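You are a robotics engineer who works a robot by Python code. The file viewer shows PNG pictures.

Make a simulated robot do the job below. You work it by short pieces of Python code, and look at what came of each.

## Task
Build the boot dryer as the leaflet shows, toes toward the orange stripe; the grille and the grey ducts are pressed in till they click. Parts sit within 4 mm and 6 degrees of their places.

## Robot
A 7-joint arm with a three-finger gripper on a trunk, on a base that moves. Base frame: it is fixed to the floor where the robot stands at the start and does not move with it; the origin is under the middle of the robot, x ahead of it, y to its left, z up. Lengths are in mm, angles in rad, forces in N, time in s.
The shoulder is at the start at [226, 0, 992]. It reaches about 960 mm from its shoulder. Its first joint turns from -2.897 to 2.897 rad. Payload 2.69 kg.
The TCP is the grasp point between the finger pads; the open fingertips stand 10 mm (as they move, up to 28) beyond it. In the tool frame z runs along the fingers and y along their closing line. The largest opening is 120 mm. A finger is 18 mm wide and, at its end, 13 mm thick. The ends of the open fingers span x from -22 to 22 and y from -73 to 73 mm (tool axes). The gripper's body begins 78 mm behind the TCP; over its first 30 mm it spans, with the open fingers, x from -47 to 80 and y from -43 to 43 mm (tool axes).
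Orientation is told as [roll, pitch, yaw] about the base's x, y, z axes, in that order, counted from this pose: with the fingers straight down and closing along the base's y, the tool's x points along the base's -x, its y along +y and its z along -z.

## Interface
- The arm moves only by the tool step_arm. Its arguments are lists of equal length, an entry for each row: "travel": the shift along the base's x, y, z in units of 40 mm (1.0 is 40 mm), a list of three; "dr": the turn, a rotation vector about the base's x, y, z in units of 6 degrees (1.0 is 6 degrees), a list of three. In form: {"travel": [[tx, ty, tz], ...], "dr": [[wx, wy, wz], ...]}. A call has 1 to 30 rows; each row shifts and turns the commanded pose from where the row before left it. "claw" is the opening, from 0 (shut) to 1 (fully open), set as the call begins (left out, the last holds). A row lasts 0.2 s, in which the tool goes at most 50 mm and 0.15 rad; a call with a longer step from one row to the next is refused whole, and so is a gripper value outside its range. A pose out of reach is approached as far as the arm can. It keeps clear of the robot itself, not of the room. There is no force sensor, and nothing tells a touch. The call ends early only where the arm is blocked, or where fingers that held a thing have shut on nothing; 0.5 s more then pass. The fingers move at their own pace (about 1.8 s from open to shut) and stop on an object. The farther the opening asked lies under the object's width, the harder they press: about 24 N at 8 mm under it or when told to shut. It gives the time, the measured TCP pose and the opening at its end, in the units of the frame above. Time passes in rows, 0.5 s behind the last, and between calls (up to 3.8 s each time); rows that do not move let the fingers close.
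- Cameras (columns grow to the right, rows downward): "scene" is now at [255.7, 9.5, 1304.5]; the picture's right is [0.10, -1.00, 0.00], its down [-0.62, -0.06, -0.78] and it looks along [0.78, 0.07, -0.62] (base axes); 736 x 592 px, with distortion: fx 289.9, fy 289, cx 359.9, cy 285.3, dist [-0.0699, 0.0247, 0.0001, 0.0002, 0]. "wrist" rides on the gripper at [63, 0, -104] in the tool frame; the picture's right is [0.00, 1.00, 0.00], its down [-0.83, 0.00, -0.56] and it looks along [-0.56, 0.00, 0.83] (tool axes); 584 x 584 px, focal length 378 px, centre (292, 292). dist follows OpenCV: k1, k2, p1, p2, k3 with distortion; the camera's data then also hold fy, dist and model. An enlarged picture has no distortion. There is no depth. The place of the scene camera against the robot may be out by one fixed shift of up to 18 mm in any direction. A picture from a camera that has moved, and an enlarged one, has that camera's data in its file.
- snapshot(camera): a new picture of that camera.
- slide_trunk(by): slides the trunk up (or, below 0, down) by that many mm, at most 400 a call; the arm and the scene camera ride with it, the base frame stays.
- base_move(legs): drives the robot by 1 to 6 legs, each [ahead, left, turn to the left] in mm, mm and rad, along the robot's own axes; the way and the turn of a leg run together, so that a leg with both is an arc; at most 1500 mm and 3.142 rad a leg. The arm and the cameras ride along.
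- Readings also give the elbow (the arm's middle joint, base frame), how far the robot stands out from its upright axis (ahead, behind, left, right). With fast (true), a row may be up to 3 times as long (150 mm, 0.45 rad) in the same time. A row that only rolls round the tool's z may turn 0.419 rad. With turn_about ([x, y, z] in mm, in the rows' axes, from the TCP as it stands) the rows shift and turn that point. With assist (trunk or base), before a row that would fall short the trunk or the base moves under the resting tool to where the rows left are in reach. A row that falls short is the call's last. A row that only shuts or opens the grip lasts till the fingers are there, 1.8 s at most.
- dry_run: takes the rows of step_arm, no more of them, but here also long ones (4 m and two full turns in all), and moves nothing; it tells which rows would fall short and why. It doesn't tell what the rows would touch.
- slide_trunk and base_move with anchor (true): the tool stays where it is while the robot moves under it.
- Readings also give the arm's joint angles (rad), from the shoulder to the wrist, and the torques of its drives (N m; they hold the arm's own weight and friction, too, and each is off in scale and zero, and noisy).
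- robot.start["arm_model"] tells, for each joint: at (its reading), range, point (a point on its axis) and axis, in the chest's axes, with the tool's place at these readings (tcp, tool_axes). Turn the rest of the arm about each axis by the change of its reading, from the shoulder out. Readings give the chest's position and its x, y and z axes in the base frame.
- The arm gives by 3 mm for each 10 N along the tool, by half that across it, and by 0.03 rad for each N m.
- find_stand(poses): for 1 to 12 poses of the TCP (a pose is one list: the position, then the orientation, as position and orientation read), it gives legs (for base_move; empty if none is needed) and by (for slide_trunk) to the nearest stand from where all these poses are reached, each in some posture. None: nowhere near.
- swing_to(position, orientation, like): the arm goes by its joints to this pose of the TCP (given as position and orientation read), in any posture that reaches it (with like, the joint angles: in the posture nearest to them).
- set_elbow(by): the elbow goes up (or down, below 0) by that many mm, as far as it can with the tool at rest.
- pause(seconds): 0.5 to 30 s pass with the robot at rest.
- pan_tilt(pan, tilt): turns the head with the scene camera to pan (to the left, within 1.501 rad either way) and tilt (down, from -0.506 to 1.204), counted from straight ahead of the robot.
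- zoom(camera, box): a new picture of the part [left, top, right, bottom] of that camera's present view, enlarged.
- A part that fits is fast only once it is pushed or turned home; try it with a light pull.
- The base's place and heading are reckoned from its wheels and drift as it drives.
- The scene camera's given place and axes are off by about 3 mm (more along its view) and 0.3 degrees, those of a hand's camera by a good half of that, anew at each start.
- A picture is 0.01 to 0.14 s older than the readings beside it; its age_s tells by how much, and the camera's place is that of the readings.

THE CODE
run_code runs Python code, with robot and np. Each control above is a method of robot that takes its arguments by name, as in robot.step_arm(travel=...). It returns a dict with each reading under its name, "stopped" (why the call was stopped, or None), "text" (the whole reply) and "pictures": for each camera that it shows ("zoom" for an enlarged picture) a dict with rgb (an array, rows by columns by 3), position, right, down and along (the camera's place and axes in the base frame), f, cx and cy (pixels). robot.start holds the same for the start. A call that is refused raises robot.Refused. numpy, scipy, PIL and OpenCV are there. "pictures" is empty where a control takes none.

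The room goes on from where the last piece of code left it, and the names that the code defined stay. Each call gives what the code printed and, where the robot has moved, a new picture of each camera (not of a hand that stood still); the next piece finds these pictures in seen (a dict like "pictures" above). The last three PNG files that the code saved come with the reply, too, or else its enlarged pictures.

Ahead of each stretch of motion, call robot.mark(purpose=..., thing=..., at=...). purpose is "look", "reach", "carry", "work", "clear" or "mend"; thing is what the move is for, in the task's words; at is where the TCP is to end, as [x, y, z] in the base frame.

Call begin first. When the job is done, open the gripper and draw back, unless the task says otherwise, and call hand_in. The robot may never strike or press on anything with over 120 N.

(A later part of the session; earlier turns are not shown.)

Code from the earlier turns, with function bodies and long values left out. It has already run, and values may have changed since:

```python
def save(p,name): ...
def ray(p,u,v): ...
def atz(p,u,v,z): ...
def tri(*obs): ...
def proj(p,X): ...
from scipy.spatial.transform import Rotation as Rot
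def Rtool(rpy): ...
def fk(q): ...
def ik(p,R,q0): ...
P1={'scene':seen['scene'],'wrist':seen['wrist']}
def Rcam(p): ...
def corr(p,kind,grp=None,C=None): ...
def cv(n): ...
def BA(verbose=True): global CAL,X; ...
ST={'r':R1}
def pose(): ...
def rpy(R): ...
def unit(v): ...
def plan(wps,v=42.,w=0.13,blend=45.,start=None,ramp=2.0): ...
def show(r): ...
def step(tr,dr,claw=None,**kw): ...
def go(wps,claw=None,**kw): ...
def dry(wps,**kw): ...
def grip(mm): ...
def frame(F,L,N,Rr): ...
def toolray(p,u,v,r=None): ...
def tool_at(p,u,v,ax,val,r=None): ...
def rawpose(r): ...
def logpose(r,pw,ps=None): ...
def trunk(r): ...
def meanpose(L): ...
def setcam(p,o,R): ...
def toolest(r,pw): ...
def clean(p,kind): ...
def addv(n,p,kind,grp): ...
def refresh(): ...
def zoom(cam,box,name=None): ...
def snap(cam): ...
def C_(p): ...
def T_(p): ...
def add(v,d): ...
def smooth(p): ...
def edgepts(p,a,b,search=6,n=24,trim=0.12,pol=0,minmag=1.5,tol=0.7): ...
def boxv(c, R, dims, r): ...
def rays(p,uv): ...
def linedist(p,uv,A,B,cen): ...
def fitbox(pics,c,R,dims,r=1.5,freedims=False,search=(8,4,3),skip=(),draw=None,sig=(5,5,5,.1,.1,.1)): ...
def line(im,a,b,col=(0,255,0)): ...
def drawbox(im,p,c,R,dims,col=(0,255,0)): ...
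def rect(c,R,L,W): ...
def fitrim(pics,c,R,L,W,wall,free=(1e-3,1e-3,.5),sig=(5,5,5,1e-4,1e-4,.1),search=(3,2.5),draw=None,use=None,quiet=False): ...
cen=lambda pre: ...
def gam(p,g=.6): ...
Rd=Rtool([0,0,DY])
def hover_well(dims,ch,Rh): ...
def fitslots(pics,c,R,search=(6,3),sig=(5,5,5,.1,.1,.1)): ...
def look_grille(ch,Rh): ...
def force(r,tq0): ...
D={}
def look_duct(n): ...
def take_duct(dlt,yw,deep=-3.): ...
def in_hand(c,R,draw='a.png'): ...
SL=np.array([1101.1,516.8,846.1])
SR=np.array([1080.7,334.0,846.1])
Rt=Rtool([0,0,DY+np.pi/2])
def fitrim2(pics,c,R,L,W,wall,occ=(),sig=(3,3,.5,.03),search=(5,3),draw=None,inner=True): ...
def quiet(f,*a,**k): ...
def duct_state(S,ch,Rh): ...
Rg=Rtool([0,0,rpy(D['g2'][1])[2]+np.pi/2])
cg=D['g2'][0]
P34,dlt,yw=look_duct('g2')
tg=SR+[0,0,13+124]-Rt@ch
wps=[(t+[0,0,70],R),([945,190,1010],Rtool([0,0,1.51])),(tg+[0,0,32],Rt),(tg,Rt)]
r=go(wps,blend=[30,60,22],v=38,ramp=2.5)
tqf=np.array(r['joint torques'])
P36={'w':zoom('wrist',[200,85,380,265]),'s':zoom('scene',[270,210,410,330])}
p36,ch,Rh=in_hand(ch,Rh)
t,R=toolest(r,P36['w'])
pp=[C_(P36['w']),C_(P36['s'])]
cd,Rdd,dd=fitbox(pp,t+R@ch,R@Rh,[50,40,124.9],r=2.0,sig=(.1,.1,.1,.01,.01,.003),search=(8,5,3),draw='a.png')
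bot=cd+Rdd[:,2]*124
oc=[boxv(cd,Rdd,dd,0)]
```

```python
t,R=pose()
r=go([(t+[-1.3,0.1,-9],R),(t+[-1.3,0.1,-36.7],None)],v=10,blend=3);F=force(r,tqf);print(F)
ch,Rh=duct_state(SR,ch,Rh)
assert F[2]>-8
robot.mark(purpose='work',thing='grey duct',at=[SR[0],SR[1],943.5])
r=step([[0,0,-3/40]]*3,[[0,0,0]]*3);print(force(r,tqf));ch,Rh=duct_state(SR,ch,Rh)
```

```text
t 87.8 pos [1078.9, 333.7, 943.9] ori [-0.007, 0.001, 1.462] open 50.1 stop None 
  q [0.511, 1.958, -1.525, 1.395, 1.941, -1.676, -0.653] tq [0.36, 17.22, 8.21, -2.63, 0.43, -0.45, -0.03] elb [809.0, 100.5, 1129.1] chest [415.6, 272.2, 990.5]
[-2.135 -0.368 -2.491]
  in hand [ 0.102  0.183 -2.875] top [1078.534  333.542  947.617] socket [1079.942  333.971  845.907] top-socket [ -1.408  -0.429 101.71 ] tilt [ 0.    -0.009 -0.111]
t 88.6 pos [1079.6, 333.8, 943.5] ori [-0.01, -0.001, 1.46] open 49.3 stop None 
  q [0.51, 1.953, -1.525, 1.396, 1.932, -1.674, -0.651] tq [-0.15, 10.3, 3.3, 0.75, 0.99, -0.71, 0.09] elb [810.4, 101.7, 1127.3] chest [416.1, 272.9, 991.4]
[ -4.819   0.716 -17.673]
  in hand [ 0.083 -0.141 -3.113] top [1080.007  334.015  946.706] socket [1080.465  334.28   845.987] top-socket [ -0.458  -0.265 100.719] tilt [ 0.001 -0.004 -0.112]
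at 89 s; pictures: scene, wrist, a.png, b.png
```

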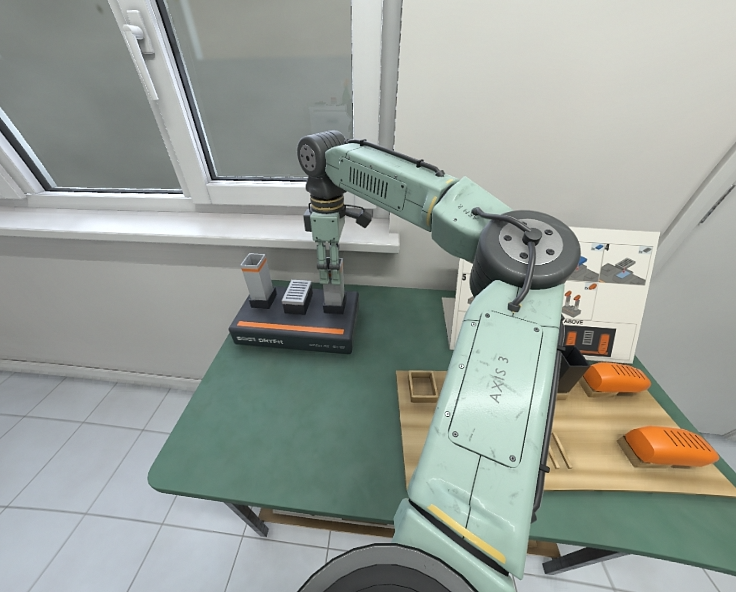

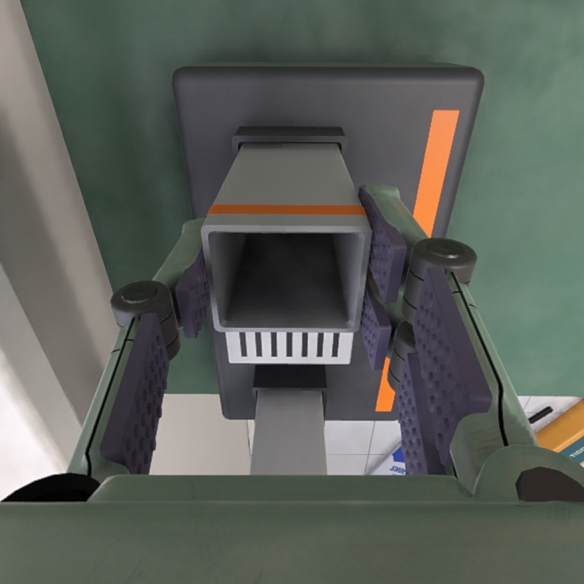

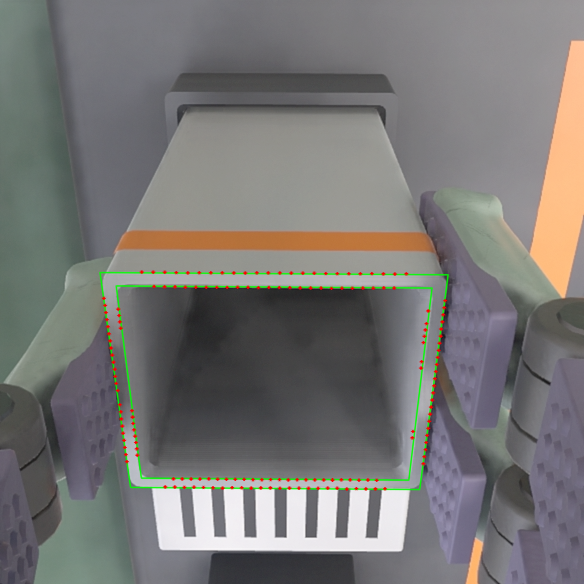

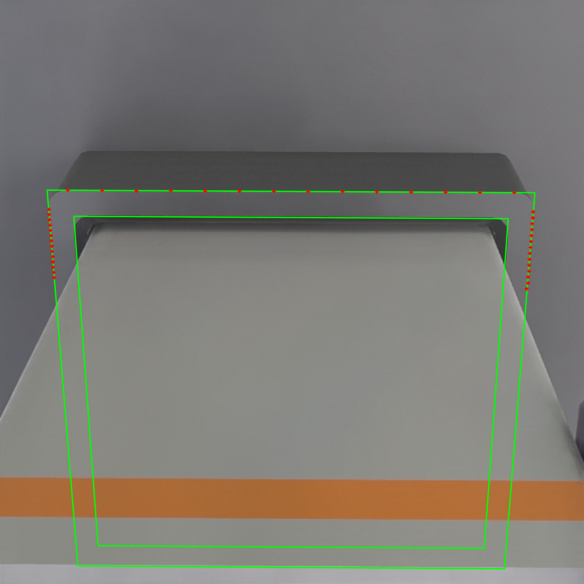

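```python
r=step([[0.7/40,0,3.8/40]]*2,[[0,0,0]]*2);F=force(r,tqf);print(F)
up=float(np.clip((2.3-F[2])/2.4,0,2.5));print(up)
r=step([[0,0,up/40]],[[0,0,0]]);F=force(r,tqf);print(F);ch,Rh=duct_state(SR,ch,Rh)
robot.mark(purpose='clear',thing='grey duct',at=[SR[0],SR[1],1000])
r=step([[0,0,-1.0/40]],[[0,0,0]],claw=66/120);print(force(r,tqf))
ch,Rh=duct_state(SR,ch,Rh)
```

```text
t 89.2 pos [1079.9, 333.8, 943.4] ori [-0.009, -0.001, 1.46] open 49.8 stop None 
  q [0.51, 1.951, -1.52, 1.395, 1.932, -1.676, -0.649] tq [0.44, 17.89, 9.27, -2.59, 0.05, -0.21, 0.01] elb [809.3, 98.1, 1125.9] chest [416.6, 273.4, 991.5]
[-0.702 -0.222 -0.229]
1.0536773683384568
t 89.6 pos [1079.9, 333.8, 943.4] ori [-0.009, -0.001, 1.46] open 49.8 stop None 
  q [0.51, 1.951, -1.52, 1.395, 1.932, -1.676, -0.649] tq [-0.07, 18.73, 9.7, -2.85, 0.1, -0.19, 0.08] elb [809.2, 95.3, 1125.8] chest [416.7, 273.5, 991.7]
[-0.735  0.079  1.097]
  in hand [ 0.065 -0.189 -3.312] top [1080.398  333.992  946.812] socket [1080.335  334.259  846.053] top-socket [  0.063  -0.267 100.759] tilt [-0.     0.002 -0.111]
t 90.4 pos [1080.8, 334.7, 941.9] ori [-0.002, 0.001, 1.459] open 66.3 stop None 
  q [0.506, 1.948, -1.522, 1.388, 1.934, -1.682, -0.653] tq [-0.29, 18.08, 9.36, -3.37, 0.03, -0.06, -0.01] elb [808.2, 99.7, 1124.9] chest [416.8, 273.4, 991.8]
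[0.13  0.226 0.084]
  in hand [ 0.081  0.025 -4.271] top [1080.602  334.325  946.708] socket [1080.515  334.502  846.015] top-socket [  0.086  -0.177 100.693] tilt [-0.001  0.003 -0.112]
at 90 s; pictures: scene, wrist, a.png, b.png
```

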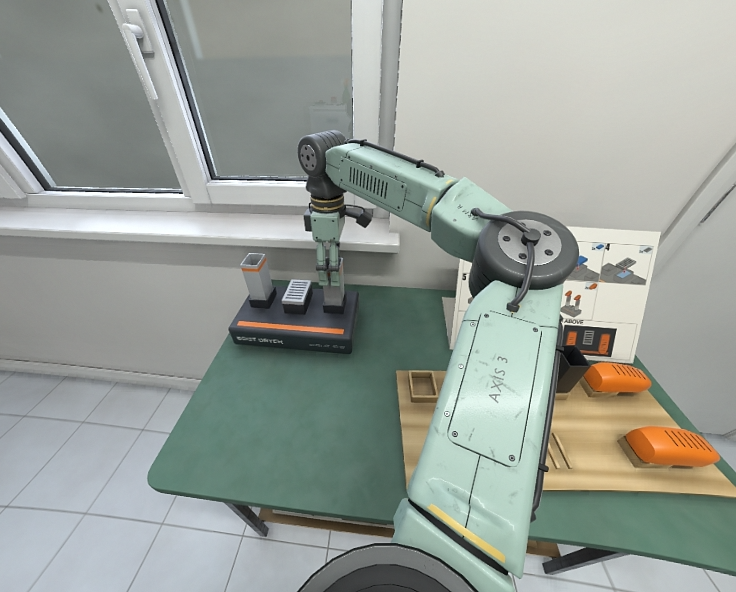

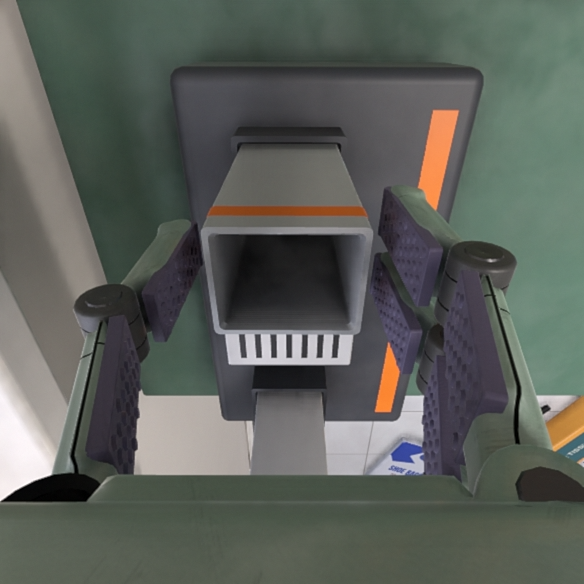

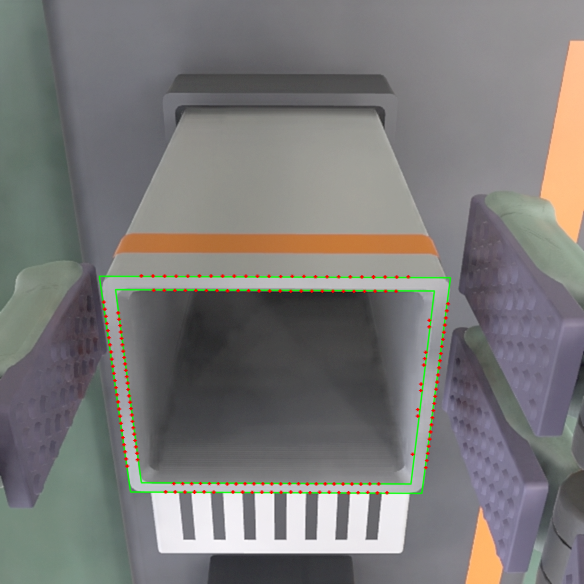

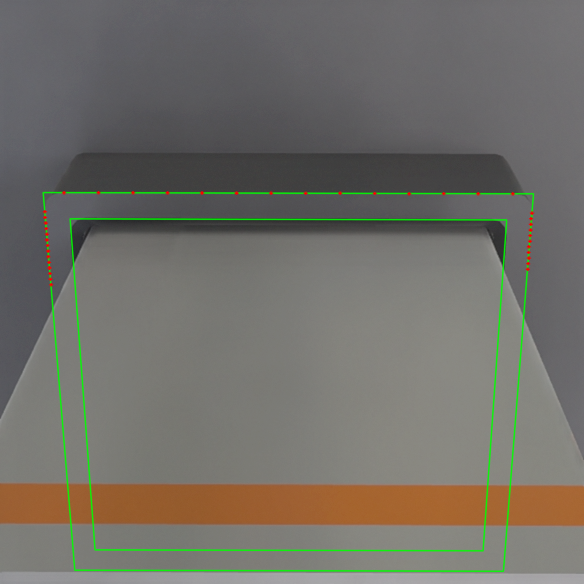

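```python
def dry_to(p,Rn):
    t,R=pose();d=(np.array(p)-t)/40;w=Rot.from_matrix(Rn@R.T).as_rotvec()/np.radians(6)
    print(p,robot.dry_run(travel=[d.tolist()],dr=[w.tolist()])['text'])
dry_to([1101,517,1068],Rt);dry_to([1101,517,1085],Rt);dry_to([1101,517,1100],Rd);dry_to([1101,517,1115],Rd);dry_to([1081,334,1120],Rd)
save(P1['s_toe'],'a.png')
```

```text
[1101, 517, 1068] every row is in reach
[1101, 517, 1085] every row is in reach
[1101, 517, 1100] every row is in reach
[1101, 517, 1115] would fall short: row 1 (row 1: joint 2, 6 at its end (1 is at the shoulder); short by 11.0 mm and 0.07 rad; no clear posture reaches the last pose from here; it does with the base 100.0 mm ahead and 0.0 to the left; it does with the tool turned by [0.524, -0.052, 0.0] rad about the base axes; with assist the robot looks for a place from which the rows are in reach)
[1081, 334, 1120] every row is in reach
at 90 s; pictures: scene, wrist, a.png
```

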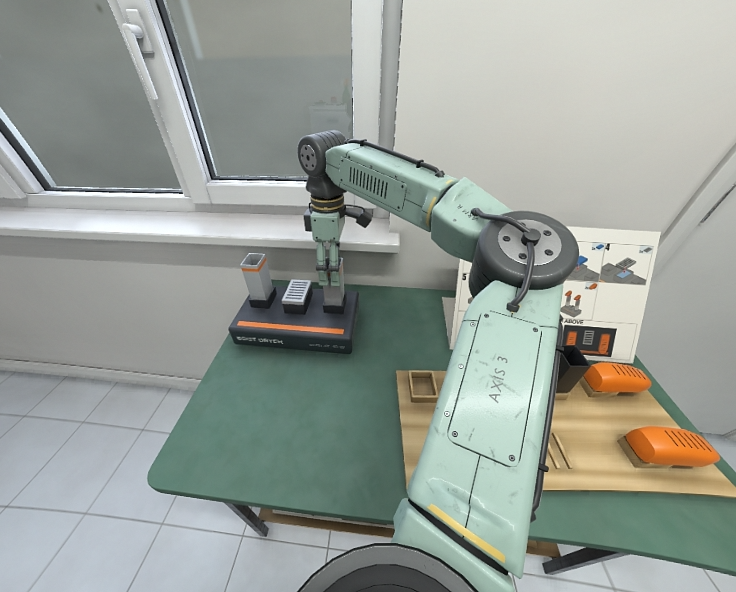

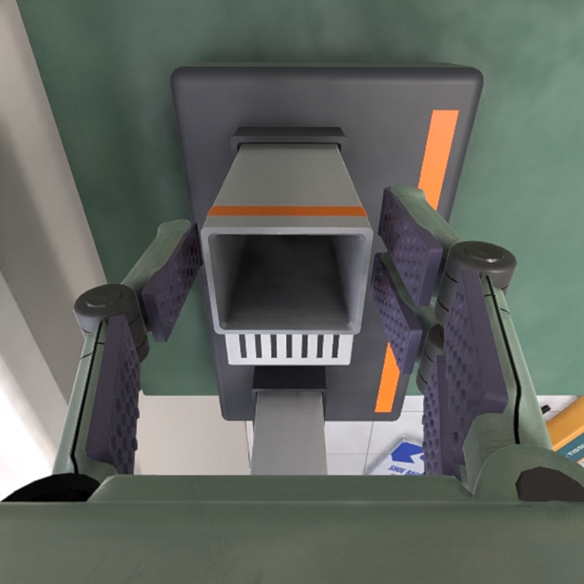

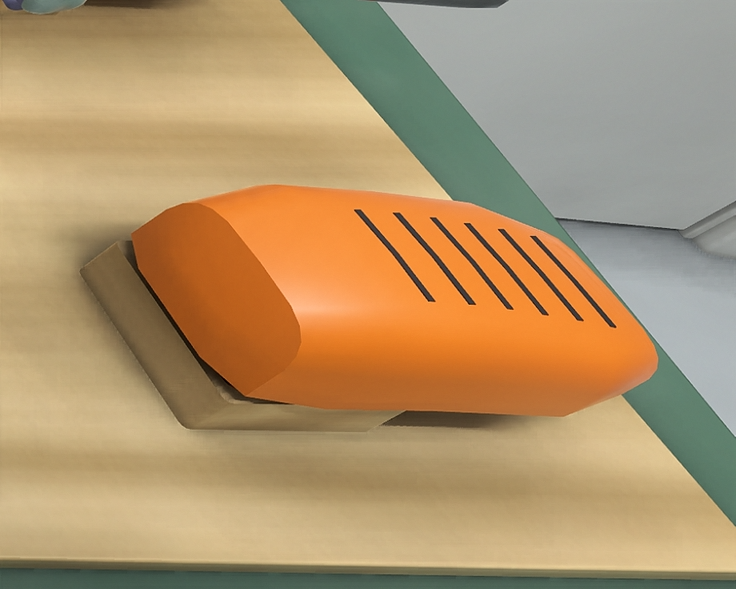

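```python
Rg=Rtool([0,0,rpy(D['b1'][1])[2]+np.pi/2]);cg=D['b1'][0]
t,R=pose()
wps=[(t+[0,0,68],R),(cg+[0,0,72],Rg),(cg+[0,0,36],Rg)]
robot.mark(purpose='reach',thing='black duct',at=(cg+[0,0,-3]).tolist())
r=go(wps,blend=[28,25])
P37,dlt,yw=look_duct('b1')
P37['top']=zoom('wrist',[150,0,430,280])
print(dlt)
```

```text
t 93.7 pos [874.6, -35.3, 915.8] ori [0.001, -0.003, 1.548] open 66.3 stop None 
  q [1.539, 1.785, -1.319, 1.838, 1.852, -1.751, -1.3] tq [0.09, 14.55, 9.42, -2.5, 0.0, 0.08, -0.05] elb [524.8, -87.5, 1075.2] chest [416.7, 272.7, 991.6]
  edges [(0, 0, 0, 24, 0.0), (0, 0, 2, 20, -0.01), (0, 0, 3, 24, -0.17), (0, 1, 0, 24, 0.11), (0, 1, 1, 24, -0.2), (0, 1, 2, 24, 0.12), (0, 1, 3, 24, -0.04)]
[875.427 -29.568 872.592] [-0.     0.    -0.022] [50.    40.     0.118] tool [-5.331 -0.582 42.88 ] [ 0.001 -0.003  1.547]
[  0.648   5.436 -42.866]
at 94 s; pictures: scene, wrist, a.png
```

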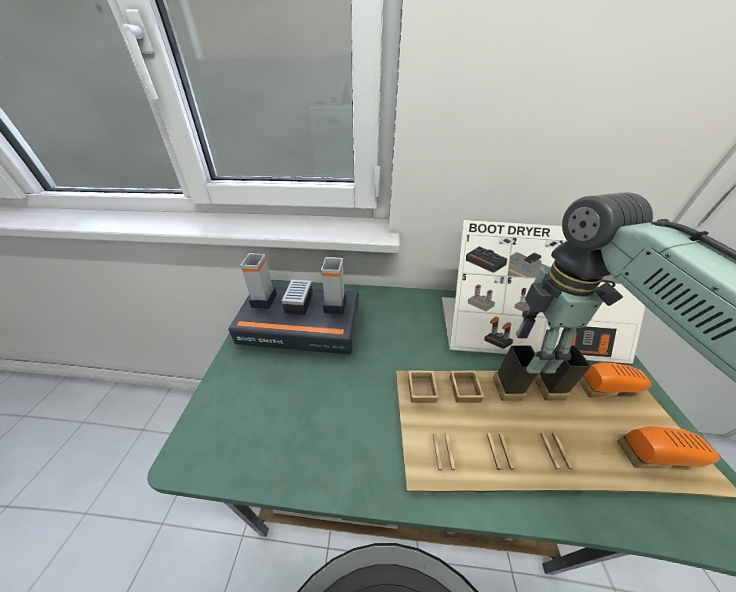

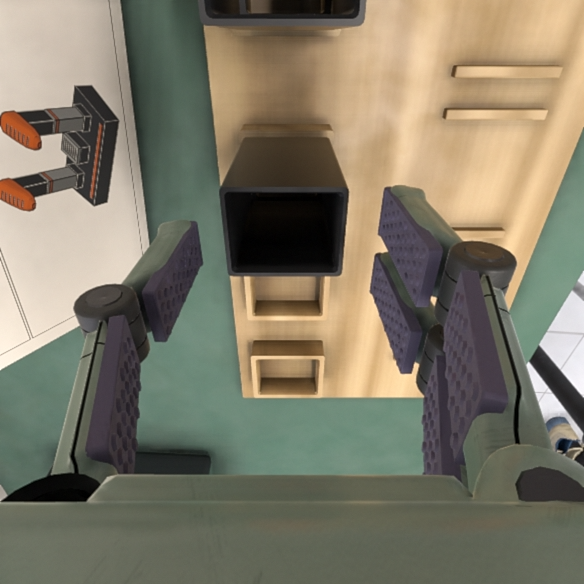

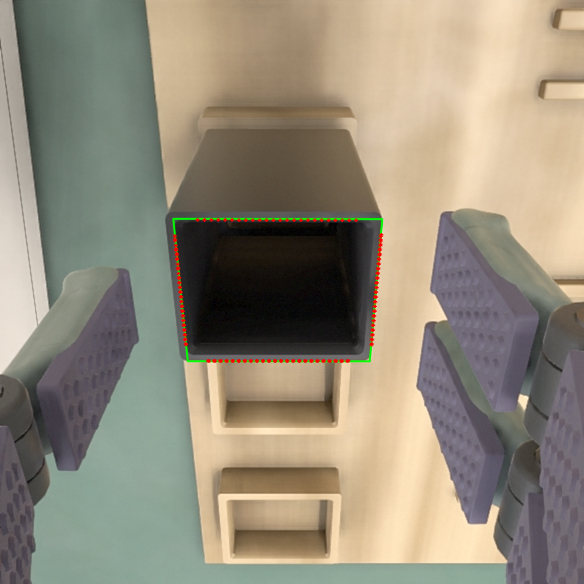

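```python
USEB=lambda p,g,i:(g==0 and i!=1) or (g==1 and i==1)
def look_black(n):
    r=ST['r'];P={'w':zoom('wrist',[120,60,470,410])};t,R=toolest(r,P['w'])
    c_,R_,d_=fitrim([C_(P['w'])],*D[n],50,40,2,sig=(3,3,3,1e-4,1e-4,.05),free=(1e-3,)*3,search=(10,5,3),draw='b.png',use=USEB);print(c_,rpy(R_),d_,'tool',R.T@(c_-t),rpy(R))
    return P,c_-t,rpy(R_)[2]
def in_hand(c,R,draw='a.png'):
    r=ST['r'];p=zoom('wrist',[150,90,440,380]);logpose(r,p)
    c_,R_,d_=fitrim([T_(p)],c,R,50,40,2,sig=(3,3,3,.01,.01,.02),free=(1e-3,)*3,search=(7,4,3),draw=draw,use=lambda p,g,i:(g==0 and i==3) or (g==1 and i!=3));print('in hand',c_,'axis',R_[:,2],'x',R_[:,0],d_)
    return p,c_,R_
P37,dlt,yw=look_black('b1');print(dlt)
assert np.linalg.norm(dlt-[0,0,-36])<4.5
p38,ch,Rh=take_duct(dlt,yw)
```

```text
edges [(0, 0, 0, 24, -0.01), (0, 0, 2, 24, -0.01), (0, 0, 3, 24, -0.0), (0, 1, 1, 24, 0.0)]
[876.204 -33.18  878.137] [-0.     0.    -0.022] [50. 40.  2.] tool [-1.754 -1.436 37.324] [ 0.001 -0.003  1.547]
[  1.425   1.825 -37.321]
t 94.8 pos [877.5, -31.9, 874.9] ori [0.001, -0.003, 1.548] open 62.7 stop None 
  q [1.538, 1.726, -1.374, 1.881, 1.784, -1.709, -1.276] tq [0.28, 14.99, 10.27, -1.54, -0.14, 0.11, 0.12] elb [525.4, -95.3, 1054.1] chest [416.7, 272.8, 991.6]
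t 96.1 pos [877.4, -31.8, 875.0] ori [0.001, -0.003, 1.548] open 50.1 stop None 
  q [1.538, 1.726, -1.374, 1.883, 1.784, -1.709, -1.276] tq [0.18, 15.27, 10.5, -1.43, -0.02, 0.07, 0.02] elb [525.4, -95.3, 1054.1] chest [416.7, 272.8, 991.6]
  edges [(0, 0, 3, 21, 0.02), (0, 1, 0, 17, -0.02), (0, 1, 1, 17, 0.02), (0, 1, 2, 24, -0.01)]
in hand [ 1.599 -0.05  -2.284] axis [-0.001 -0.     1.   ] x [0.001 1.    0.   ] [50. 40.  2.]
at 96 s; pictures: scene, wrist, b.png, a.png
```

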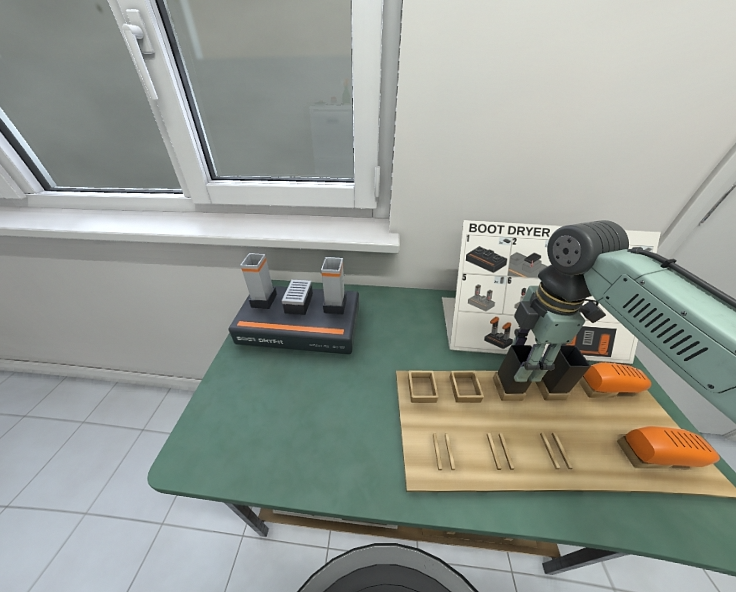

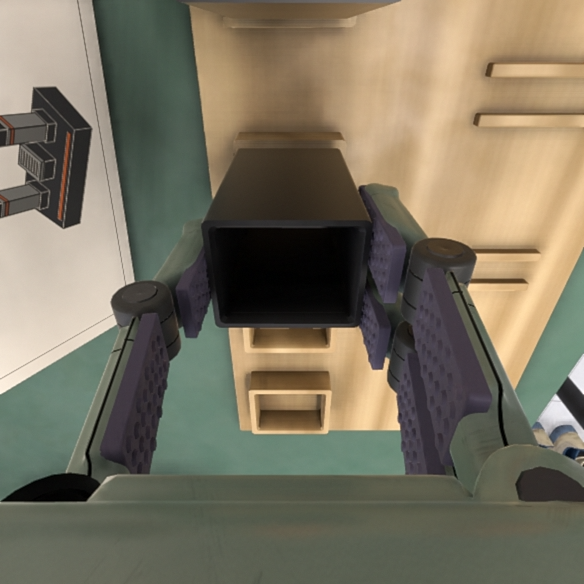

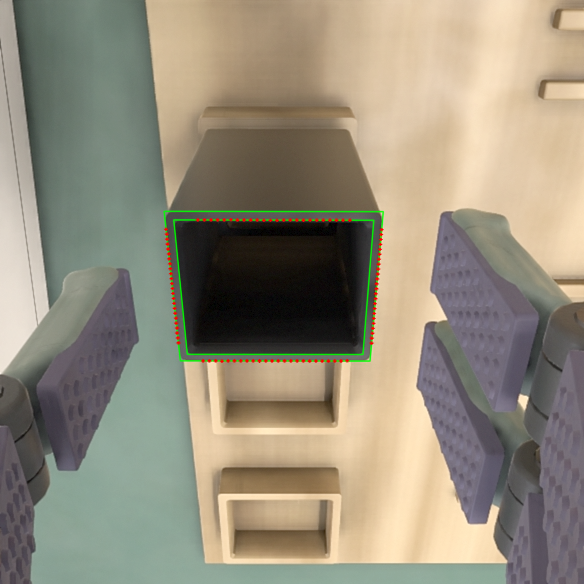

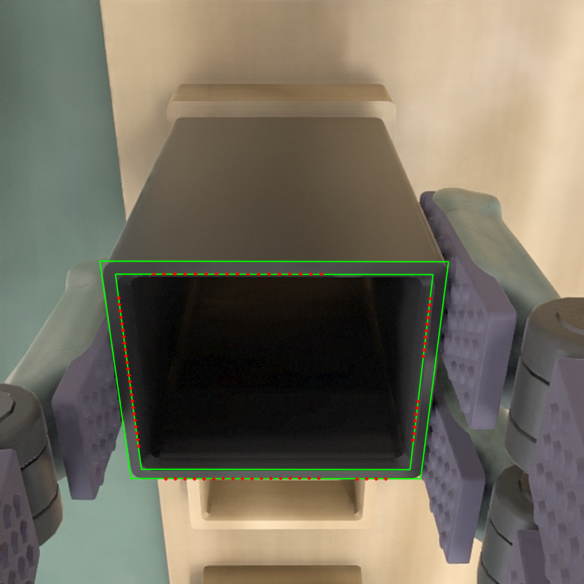

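```python
GL=np.array([1101.0,516.8,946.6]);GR=np.array([1080.6,334.2,946.6])
t,R=pose();tg=GL+[0,0,12+110]-Rt@ch
wps=[(t+[0,0,80],R),([915,210,1050],Rtool([0,0,1.52])),([1000,430,1088],Rt),(tg+[0,0,20],Rt),(tg,Rt)]
dry(wps,blend=[35,80,60,14],v=38,ramp=2.5)
robot.mark(purpose='carry',thing='black duct',at=(tg-[0,0,32]).tolist())
r=go(wps,blend=[35,80,60,14],v=38,ramp=2.5);tqf=np.array(r['joint torques']);print(r['trunk travel left (down, up)'])
P39={'w':zoom('wrist',[200,85,380,265],'b.png'),'s':zoom('scene',[180,180,320,300],'c.png')}
p39,ch,Rh=in_hand(ch,Rh)
print(P39['s']['position'],clean(P39['s'],'s')['position'])
```

```text
22 rows every row is in reach
t 101.0 pos [1101.0, 517.9, 1065.9] ori [0.0, 0.006, 1.461] open 50.1 stop None 
  q [-0.195, 2.023, -1.503, 0.585, 1.775, -1.983, -0.73] tq [-0.07, 22.9, 5.13, -1.87, 0.07, 0.01, 0.0] elb [833.3, 326.3, 1151.4] chest [416.7, 272.9, 992.1]
[-569.0, 44.0]
  edges [(0, 0, 3, 24, -0.02), (0, 1, 0, 14, 0.01), (0, 1, 1, 24, -0.02), (0, 1, 2, 23, 0.01)]
in hand [ 0.882 -0.166 -1.688] axis [ 0.001 -0.001  1.   ] x [0.    1.    0.001] [50. 40.  2.]
[ 546.7  268.7 1304.8] [ 546.461  268.492 1304.169]
at 101 s; pictures: scene, wrist, b.png, c.png, a.png
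```

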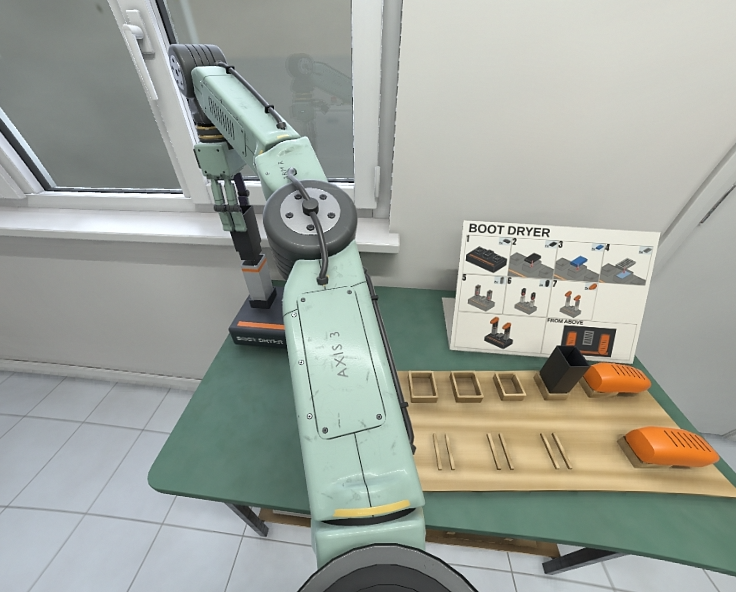

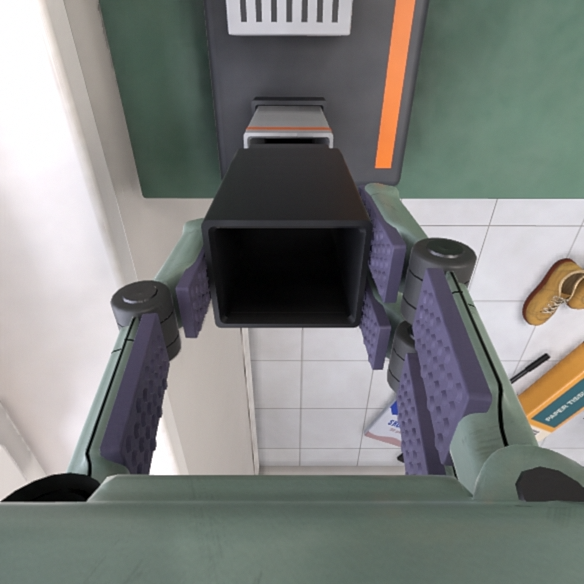

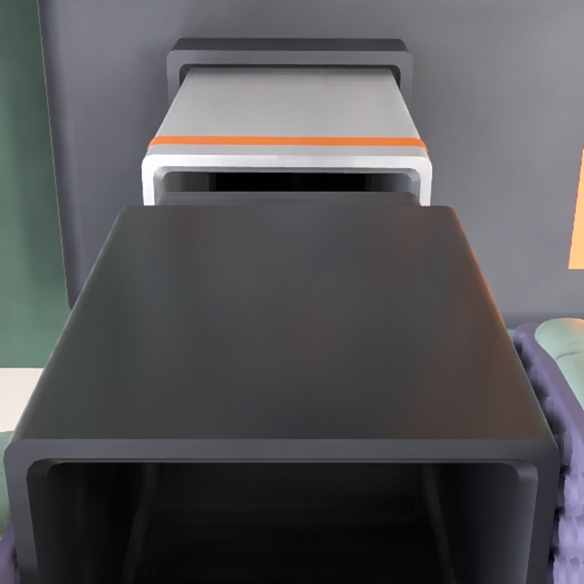

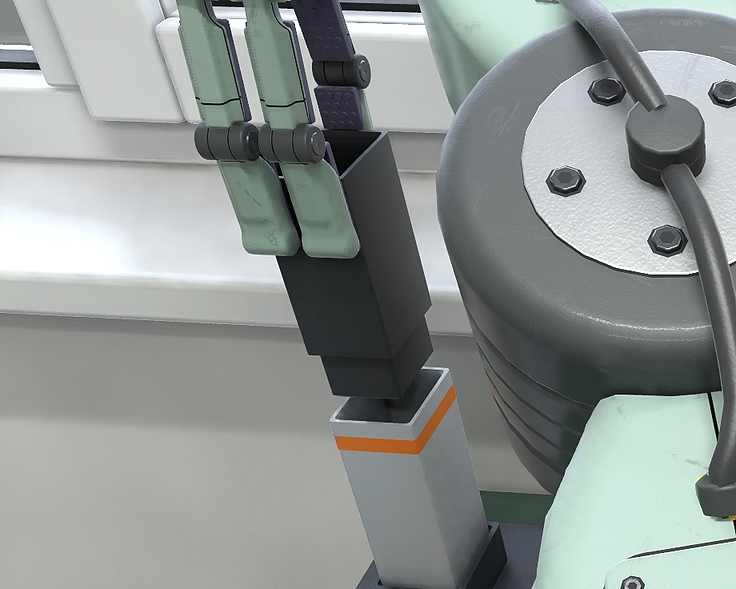

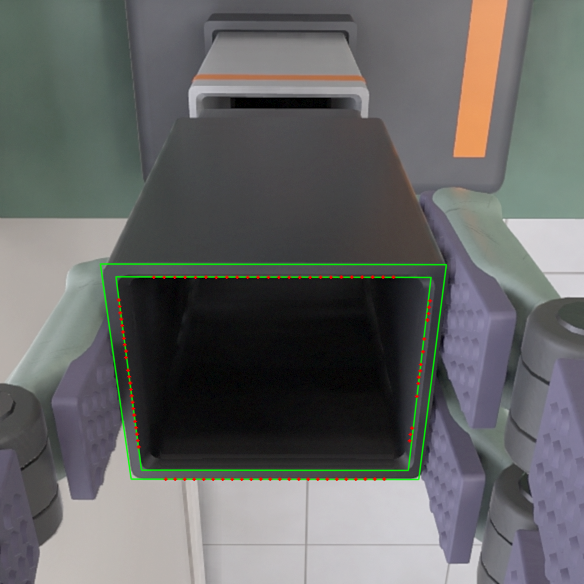

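```python
def align_black(P,G,ch,Rh):
    r=P['w']['r'];t,R=toolest(r,P['w']);print(t,rpy(R))
    pp=[C_(P['w']),C_(P['s'])]
    cd,Rdd,dd=fitbox(pp,t+R@ch,R@Rh,[50,40,89],r=2.0,freedims=[1e-3,1e-3,3],sig=(.3,.3,.1,.005,.005,.003),search=(8,5,3),draw='a.png',skip=[(1,0,2),(1,2,6),(1,4,6),(1,0,4)]);print('body',cd,rpy(Rdd),dd,'bottom',cd+Rdd[:,2]*110)
    sp=cd+Rdd[:,2]*88
    oc=[boxv(cd,Rdd,dd,0),boxv(sp,Rdd,[44,34,23],0)]
    for q in (pp[1:],pp[:1]):
        cs,Rs=fitrim2(q,G,Rd,50,40,2,oc,search=(5,4,3),inner=False);print(cs,rpy(Rs))
    ims=[]
    for p in pp:
        im=gam(p,.7).copy();drawbox(im,p,sp,Rdd,[43,33,22]);uv=proj(p,rect(cs,Rs,50,40))
        for i in range(4): line(im,uv[i],uv[(i+1)%4],(255,0,0))
        ims.append(im[:584])
    save(np.concatenate(ims,1),'b.png')
    print('correction',cs-(cd+Rdd[:,2]*110))
align_black(P39,GL,np.array([1.2,-0.1,-2.0]),Rh)
```

```text
[1100.712  518.767 1066.109] [0.    0.005 1.461]
  edges [(0, 0, 1, 19, -0.03), (0, 1, 5, 12, 0.13), (0, 4, 5, 18, -0.03), (1, 0, 1, 24, -0.12), (1, 1, 5, 18, 0.06), (1, 5, 7, 23, -0.06), (1, 6, 7, 17, -0.08)]
body [1100.313  517.481 1068.118] [-0.009  0.001 -0.105] [50.    40.    86.075] bottom [1100.078  516.458  958.123]
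  edges [(0, 0, 0, -0.46), (0, 0, 1, -0.02), (0, 0, 2, -0.41)]
[1101.967  518.575  946.461] [ 0.     0.    -0.136]
  edges [(0, 0, 0, 0.09), (0, 0, 1, 0.0), (0, 0, 2, 0.09)]
[1100.874  516.66   946.873] [ 0.     0.    -0.114]
correction [  0.796   0.202 -11.25 ]
at 101 s; pictures: a.png, b.png
```

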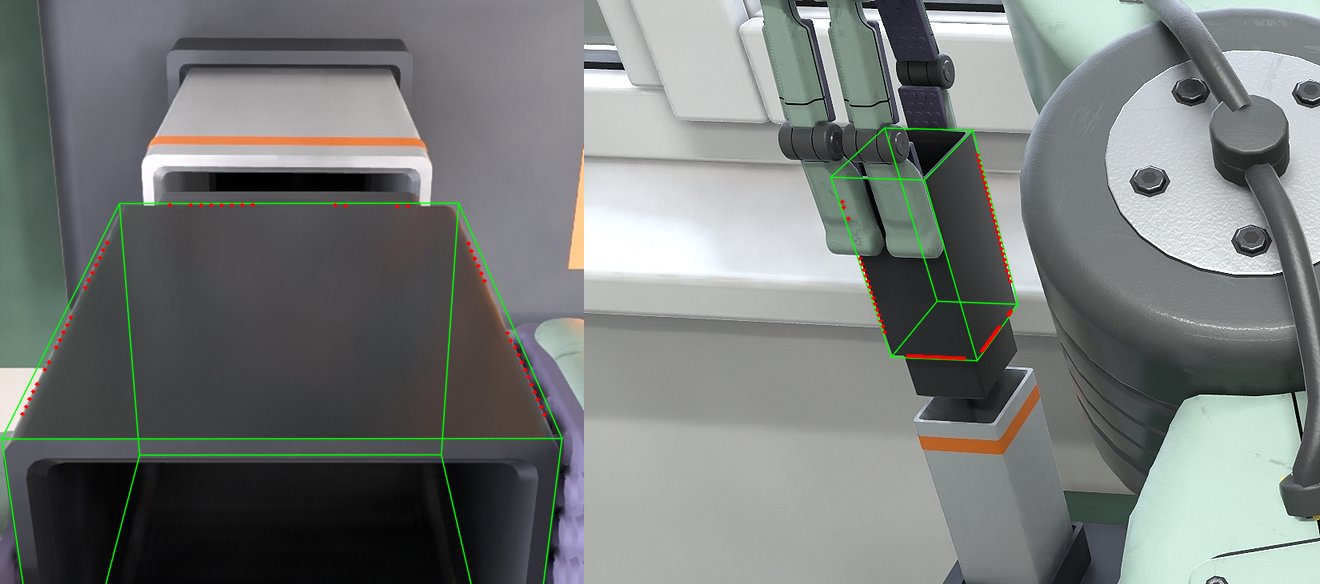

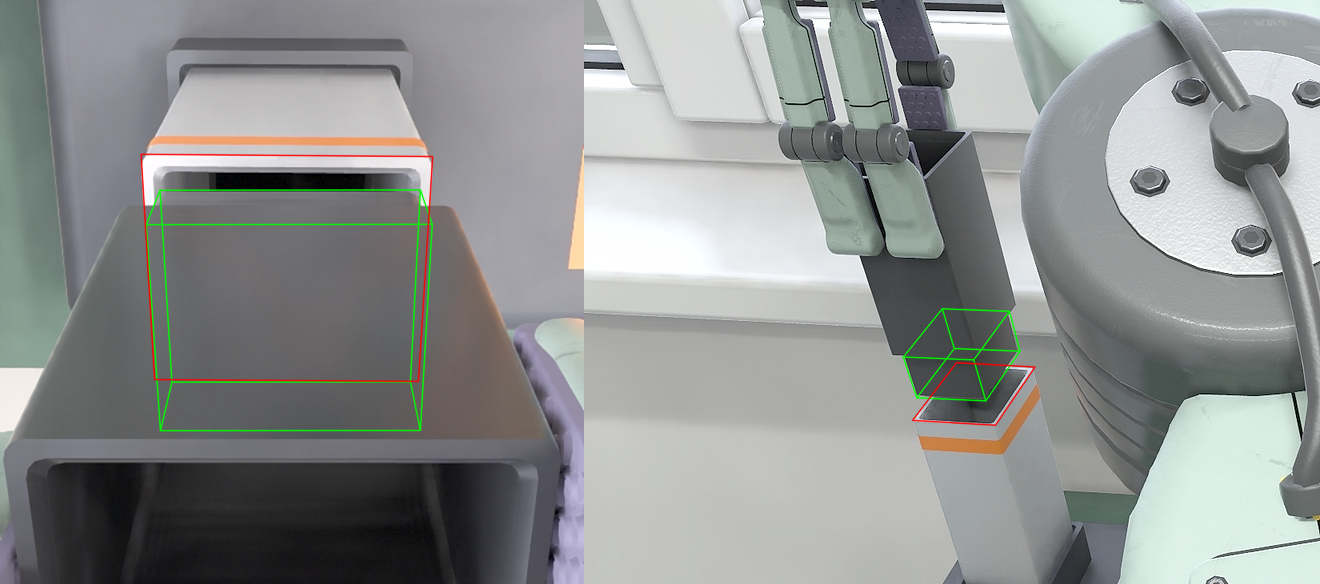

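```python
t,R=pose();Rn=Rot.from_rotvec([0.006,0,-0.004]).as_matrix()@R
r=go([(t+[0.4,-0.85,-8],Rn),(t+[0.4,-0.85,-22],None)],v=8,blend=3);F=force(r,tqf);print(F)
assert F[2]>-6
r=step([[0,0,-7/40],[0,0,-7/40],[0,0,-4/40]],[[0,0,0]]*3);F=force(r,tqf);print(F)
P40={'w':zoom('wrist',[200,85,380,265],'b.png'),'s':zoom('scene',[190,195,310,291],'c.png')}
p40,ch,Rh=in_hand(ch,Rh)
```

```text
t 102.2 pos [1101.8, 517.3, 1044.4] ori [0.001, -0.007, 1.462] open 50.1 stop None 
  q [-0.124, 2.005, -1.515, 0.71, 1.831, -1.925, -0.672] tq [0.21, 22.14, 6.12, -1.83, -0.16, -0.2, -0.05] elb [842.8, 305.3, 1146.0] chest [416.7, 272.7, 991.9]
[-0.348 -0.514  0.825]
t 103.0 pos [1100.9, 517.1, 1029.3] ori [-0.003, -0.008, 1.462] open 50.1 stop None 
  q [-0.089, 1.981, -1.503, 0.78, 1.826, -1.897, -0.639] tq [0.1, 18.95, 4.65, -1.4, -0.04, -0.48, -0.08] elb [846.0, 291.4, 1139.4] chest [416.4, 272.7, 992.1]
[-1.431 -1.028 -4.786]
  edges [(0, 0, 3, 24, -0.03), (0, 1, 0, 20, 0.03), (0, 1, 1, 24, -0.02), (0, 1, 2, 24, 0.02)]
in hand [ 1.102 -0.091 -2.039] axis [ 0.003 -0.001  1.   ] x [0.001 1.    0.001] [50. 40.  2.]
at 103 s; pictures: scene, wrist, b.png, c.png, a.png
```

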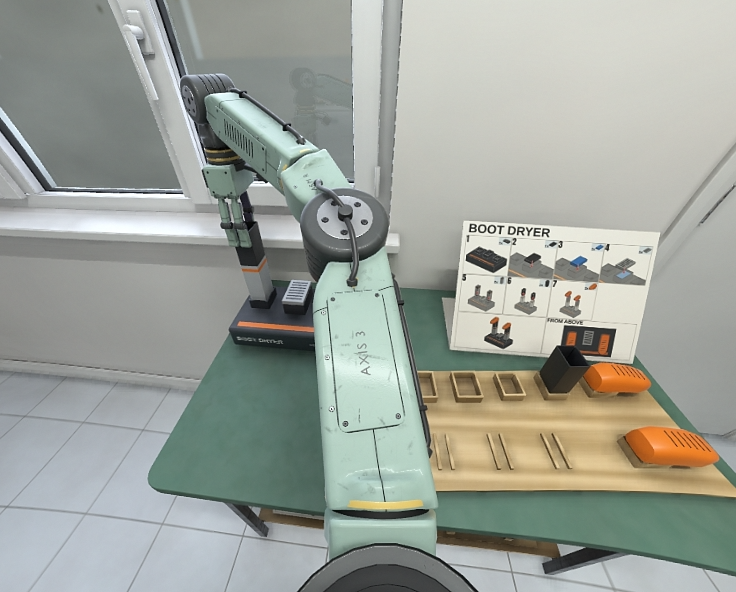

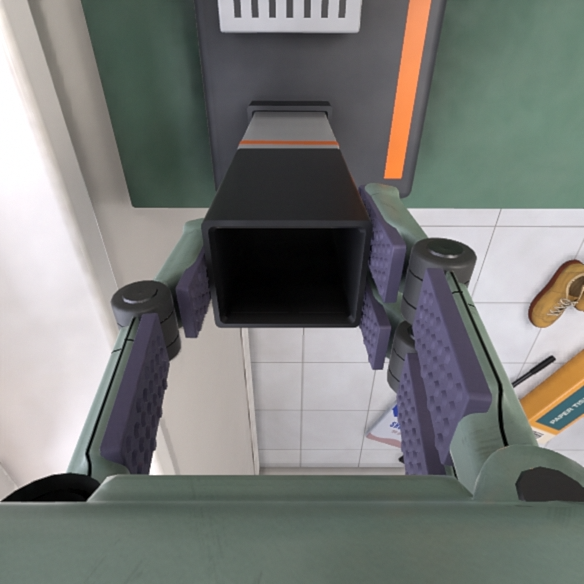

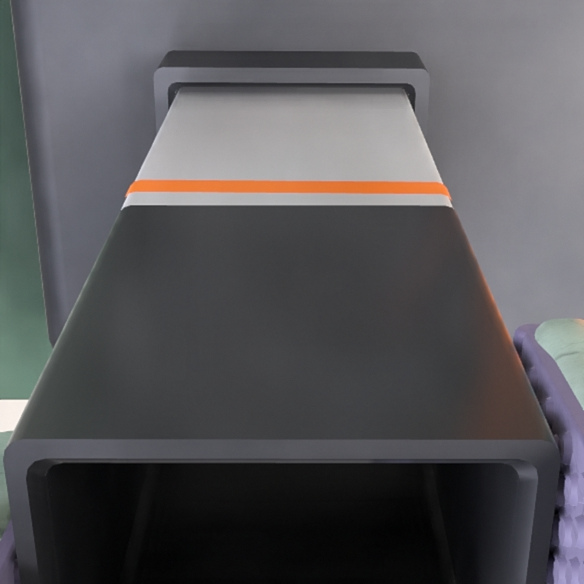

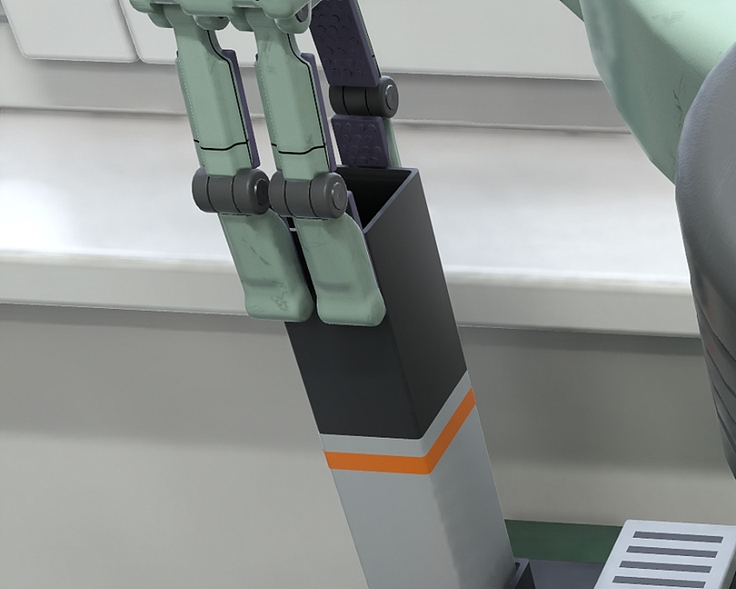

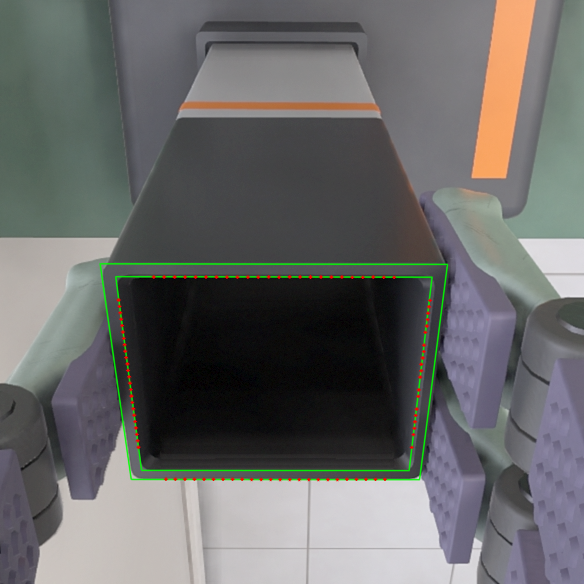

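```python
robot.mark(purpose='clear',thing='black duct',at=[GL[0],GL[1],1077])
r=step([[0,0,3.0/40]],[[0,0,0]],claw=66/120)
D['BL']=(np.array([1101,516.8,1031.6]),Rd);P41,dl_,yw=look_black('BL')
Rg=Rtool([0,0,rpy(D['b2'][1])[2]+np.pi/2]);cg=D['b2'][0]=np.array([873.6,-122.9,878.5]) if False else None
```

```text
t 103.8 pos [1101.0, 517.2, 1029.1] ori [-0.002, -0.006, 1.461] open 66.4 stop None 
  q [-0.091, 1.981, -1.503, 0.778, 1.824, -1.901, -0.639] tq [0.43, 22.17, 6.6, -1.66, -0.04, 0.11, 0.01] elb [845.3, 293.4, 1136.5] chest [416.7, 272.7, 991.9]
  edges [(0, 0, 0, 24, 0.01), (0, 0, 2, 24, 0.01), (0, 0, 3, 24, -0.02), (0, 1, 1, 22, -0.01)]
[1100.734  515.512 1031.743] [-0.    -0.    -0.109] [50. 40.  2.] tool [ 1.089  0.109 -2.418] [-0.002 -0.005  1.461]
Traceback (most recent call last):
  File "code71", line 5, in <module>
    Rg=Rtool([0,0,rpy(D['b2'][1])[2]+np.pi/2]);cg=D['b2'][0]=np.array([873.6,-122.9,878.5]) if False else None
                                                  ~~~~~~~^^^
TypeError: 'tuple' object does not support item assignment
at 104 s; pictures: scene, wrist, b.png
```

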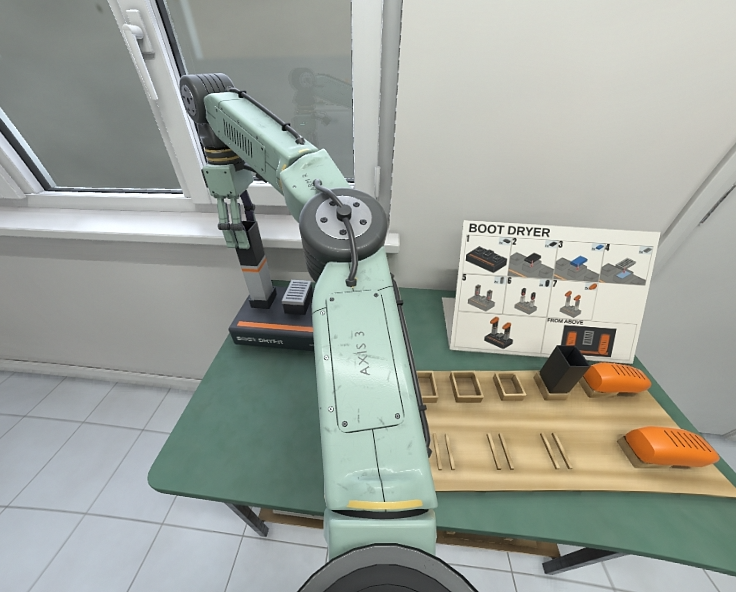

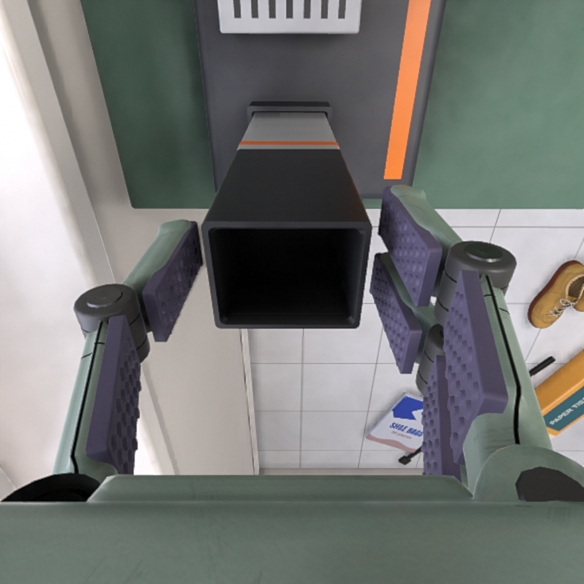

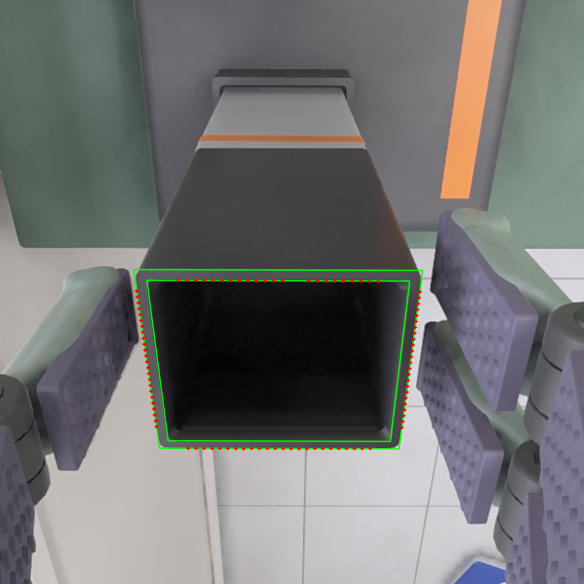

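```python
D['b2']=(np.array([873.6,-122.9,878.5]),D['b2'][1]);cg=D['b2'][0];Rg=Rtool([0,0,-0.022+np.pi/2])
assert ST['r']['opening']>62
t,R=pose()
wps=[(t+[0,0,50],R),([980,380,1075],Rtool([0,0,1.49])),(cg+[0,0,75],Rg),(cg+[0,0,36],Rg)]
dry(wps,blend=[14,60,25])
robot.mark(purpose='reach',thing='black duct',at=(cg+[0,0,-3]).tolist())
r=go(wps,blend=[14,60,25]);print(r['trunk travel left (down, up)'])
P42,dlt,yw=look_black('b2');print(dlt)
P42['top']=zoom('wrist',[150,0,584,300],'a.png')
```

```text
21 rows every row is in reach
t 108.4 pos [872.9, -124.4, 914.3] ori [0.003, 0.002, 1.539] open 66.4 stop None 
  q [1.55, 1.789, -1.37, 1.616, 1.799, -1.759, -1.538] tq [0.16, 17.86, 10.22, -1.91, -0.09, 0.13, 0.04] elb [521.7, -86.7, 1075.2] chest [417.5, 273.6, 991.8]
[-569.0, 44.0]
  edges [(0, 0, 0, 24, -0.03), (0, 0, 2, 24, -0.03), (0, 0, 3, 24, 0.04), (0, 1, 1, 22, 0.04)]
[ 873.802 -124.311  877.644] [ 0.     0.    -0.025] [50. 40.  2.] tool [ 0.426 -1.122 36.852] [0.003 0.002 1.54 ]
[  1.     -0.538 -36.854]
at 108 s; pictures: scene, wrist, b.png, a.png
```

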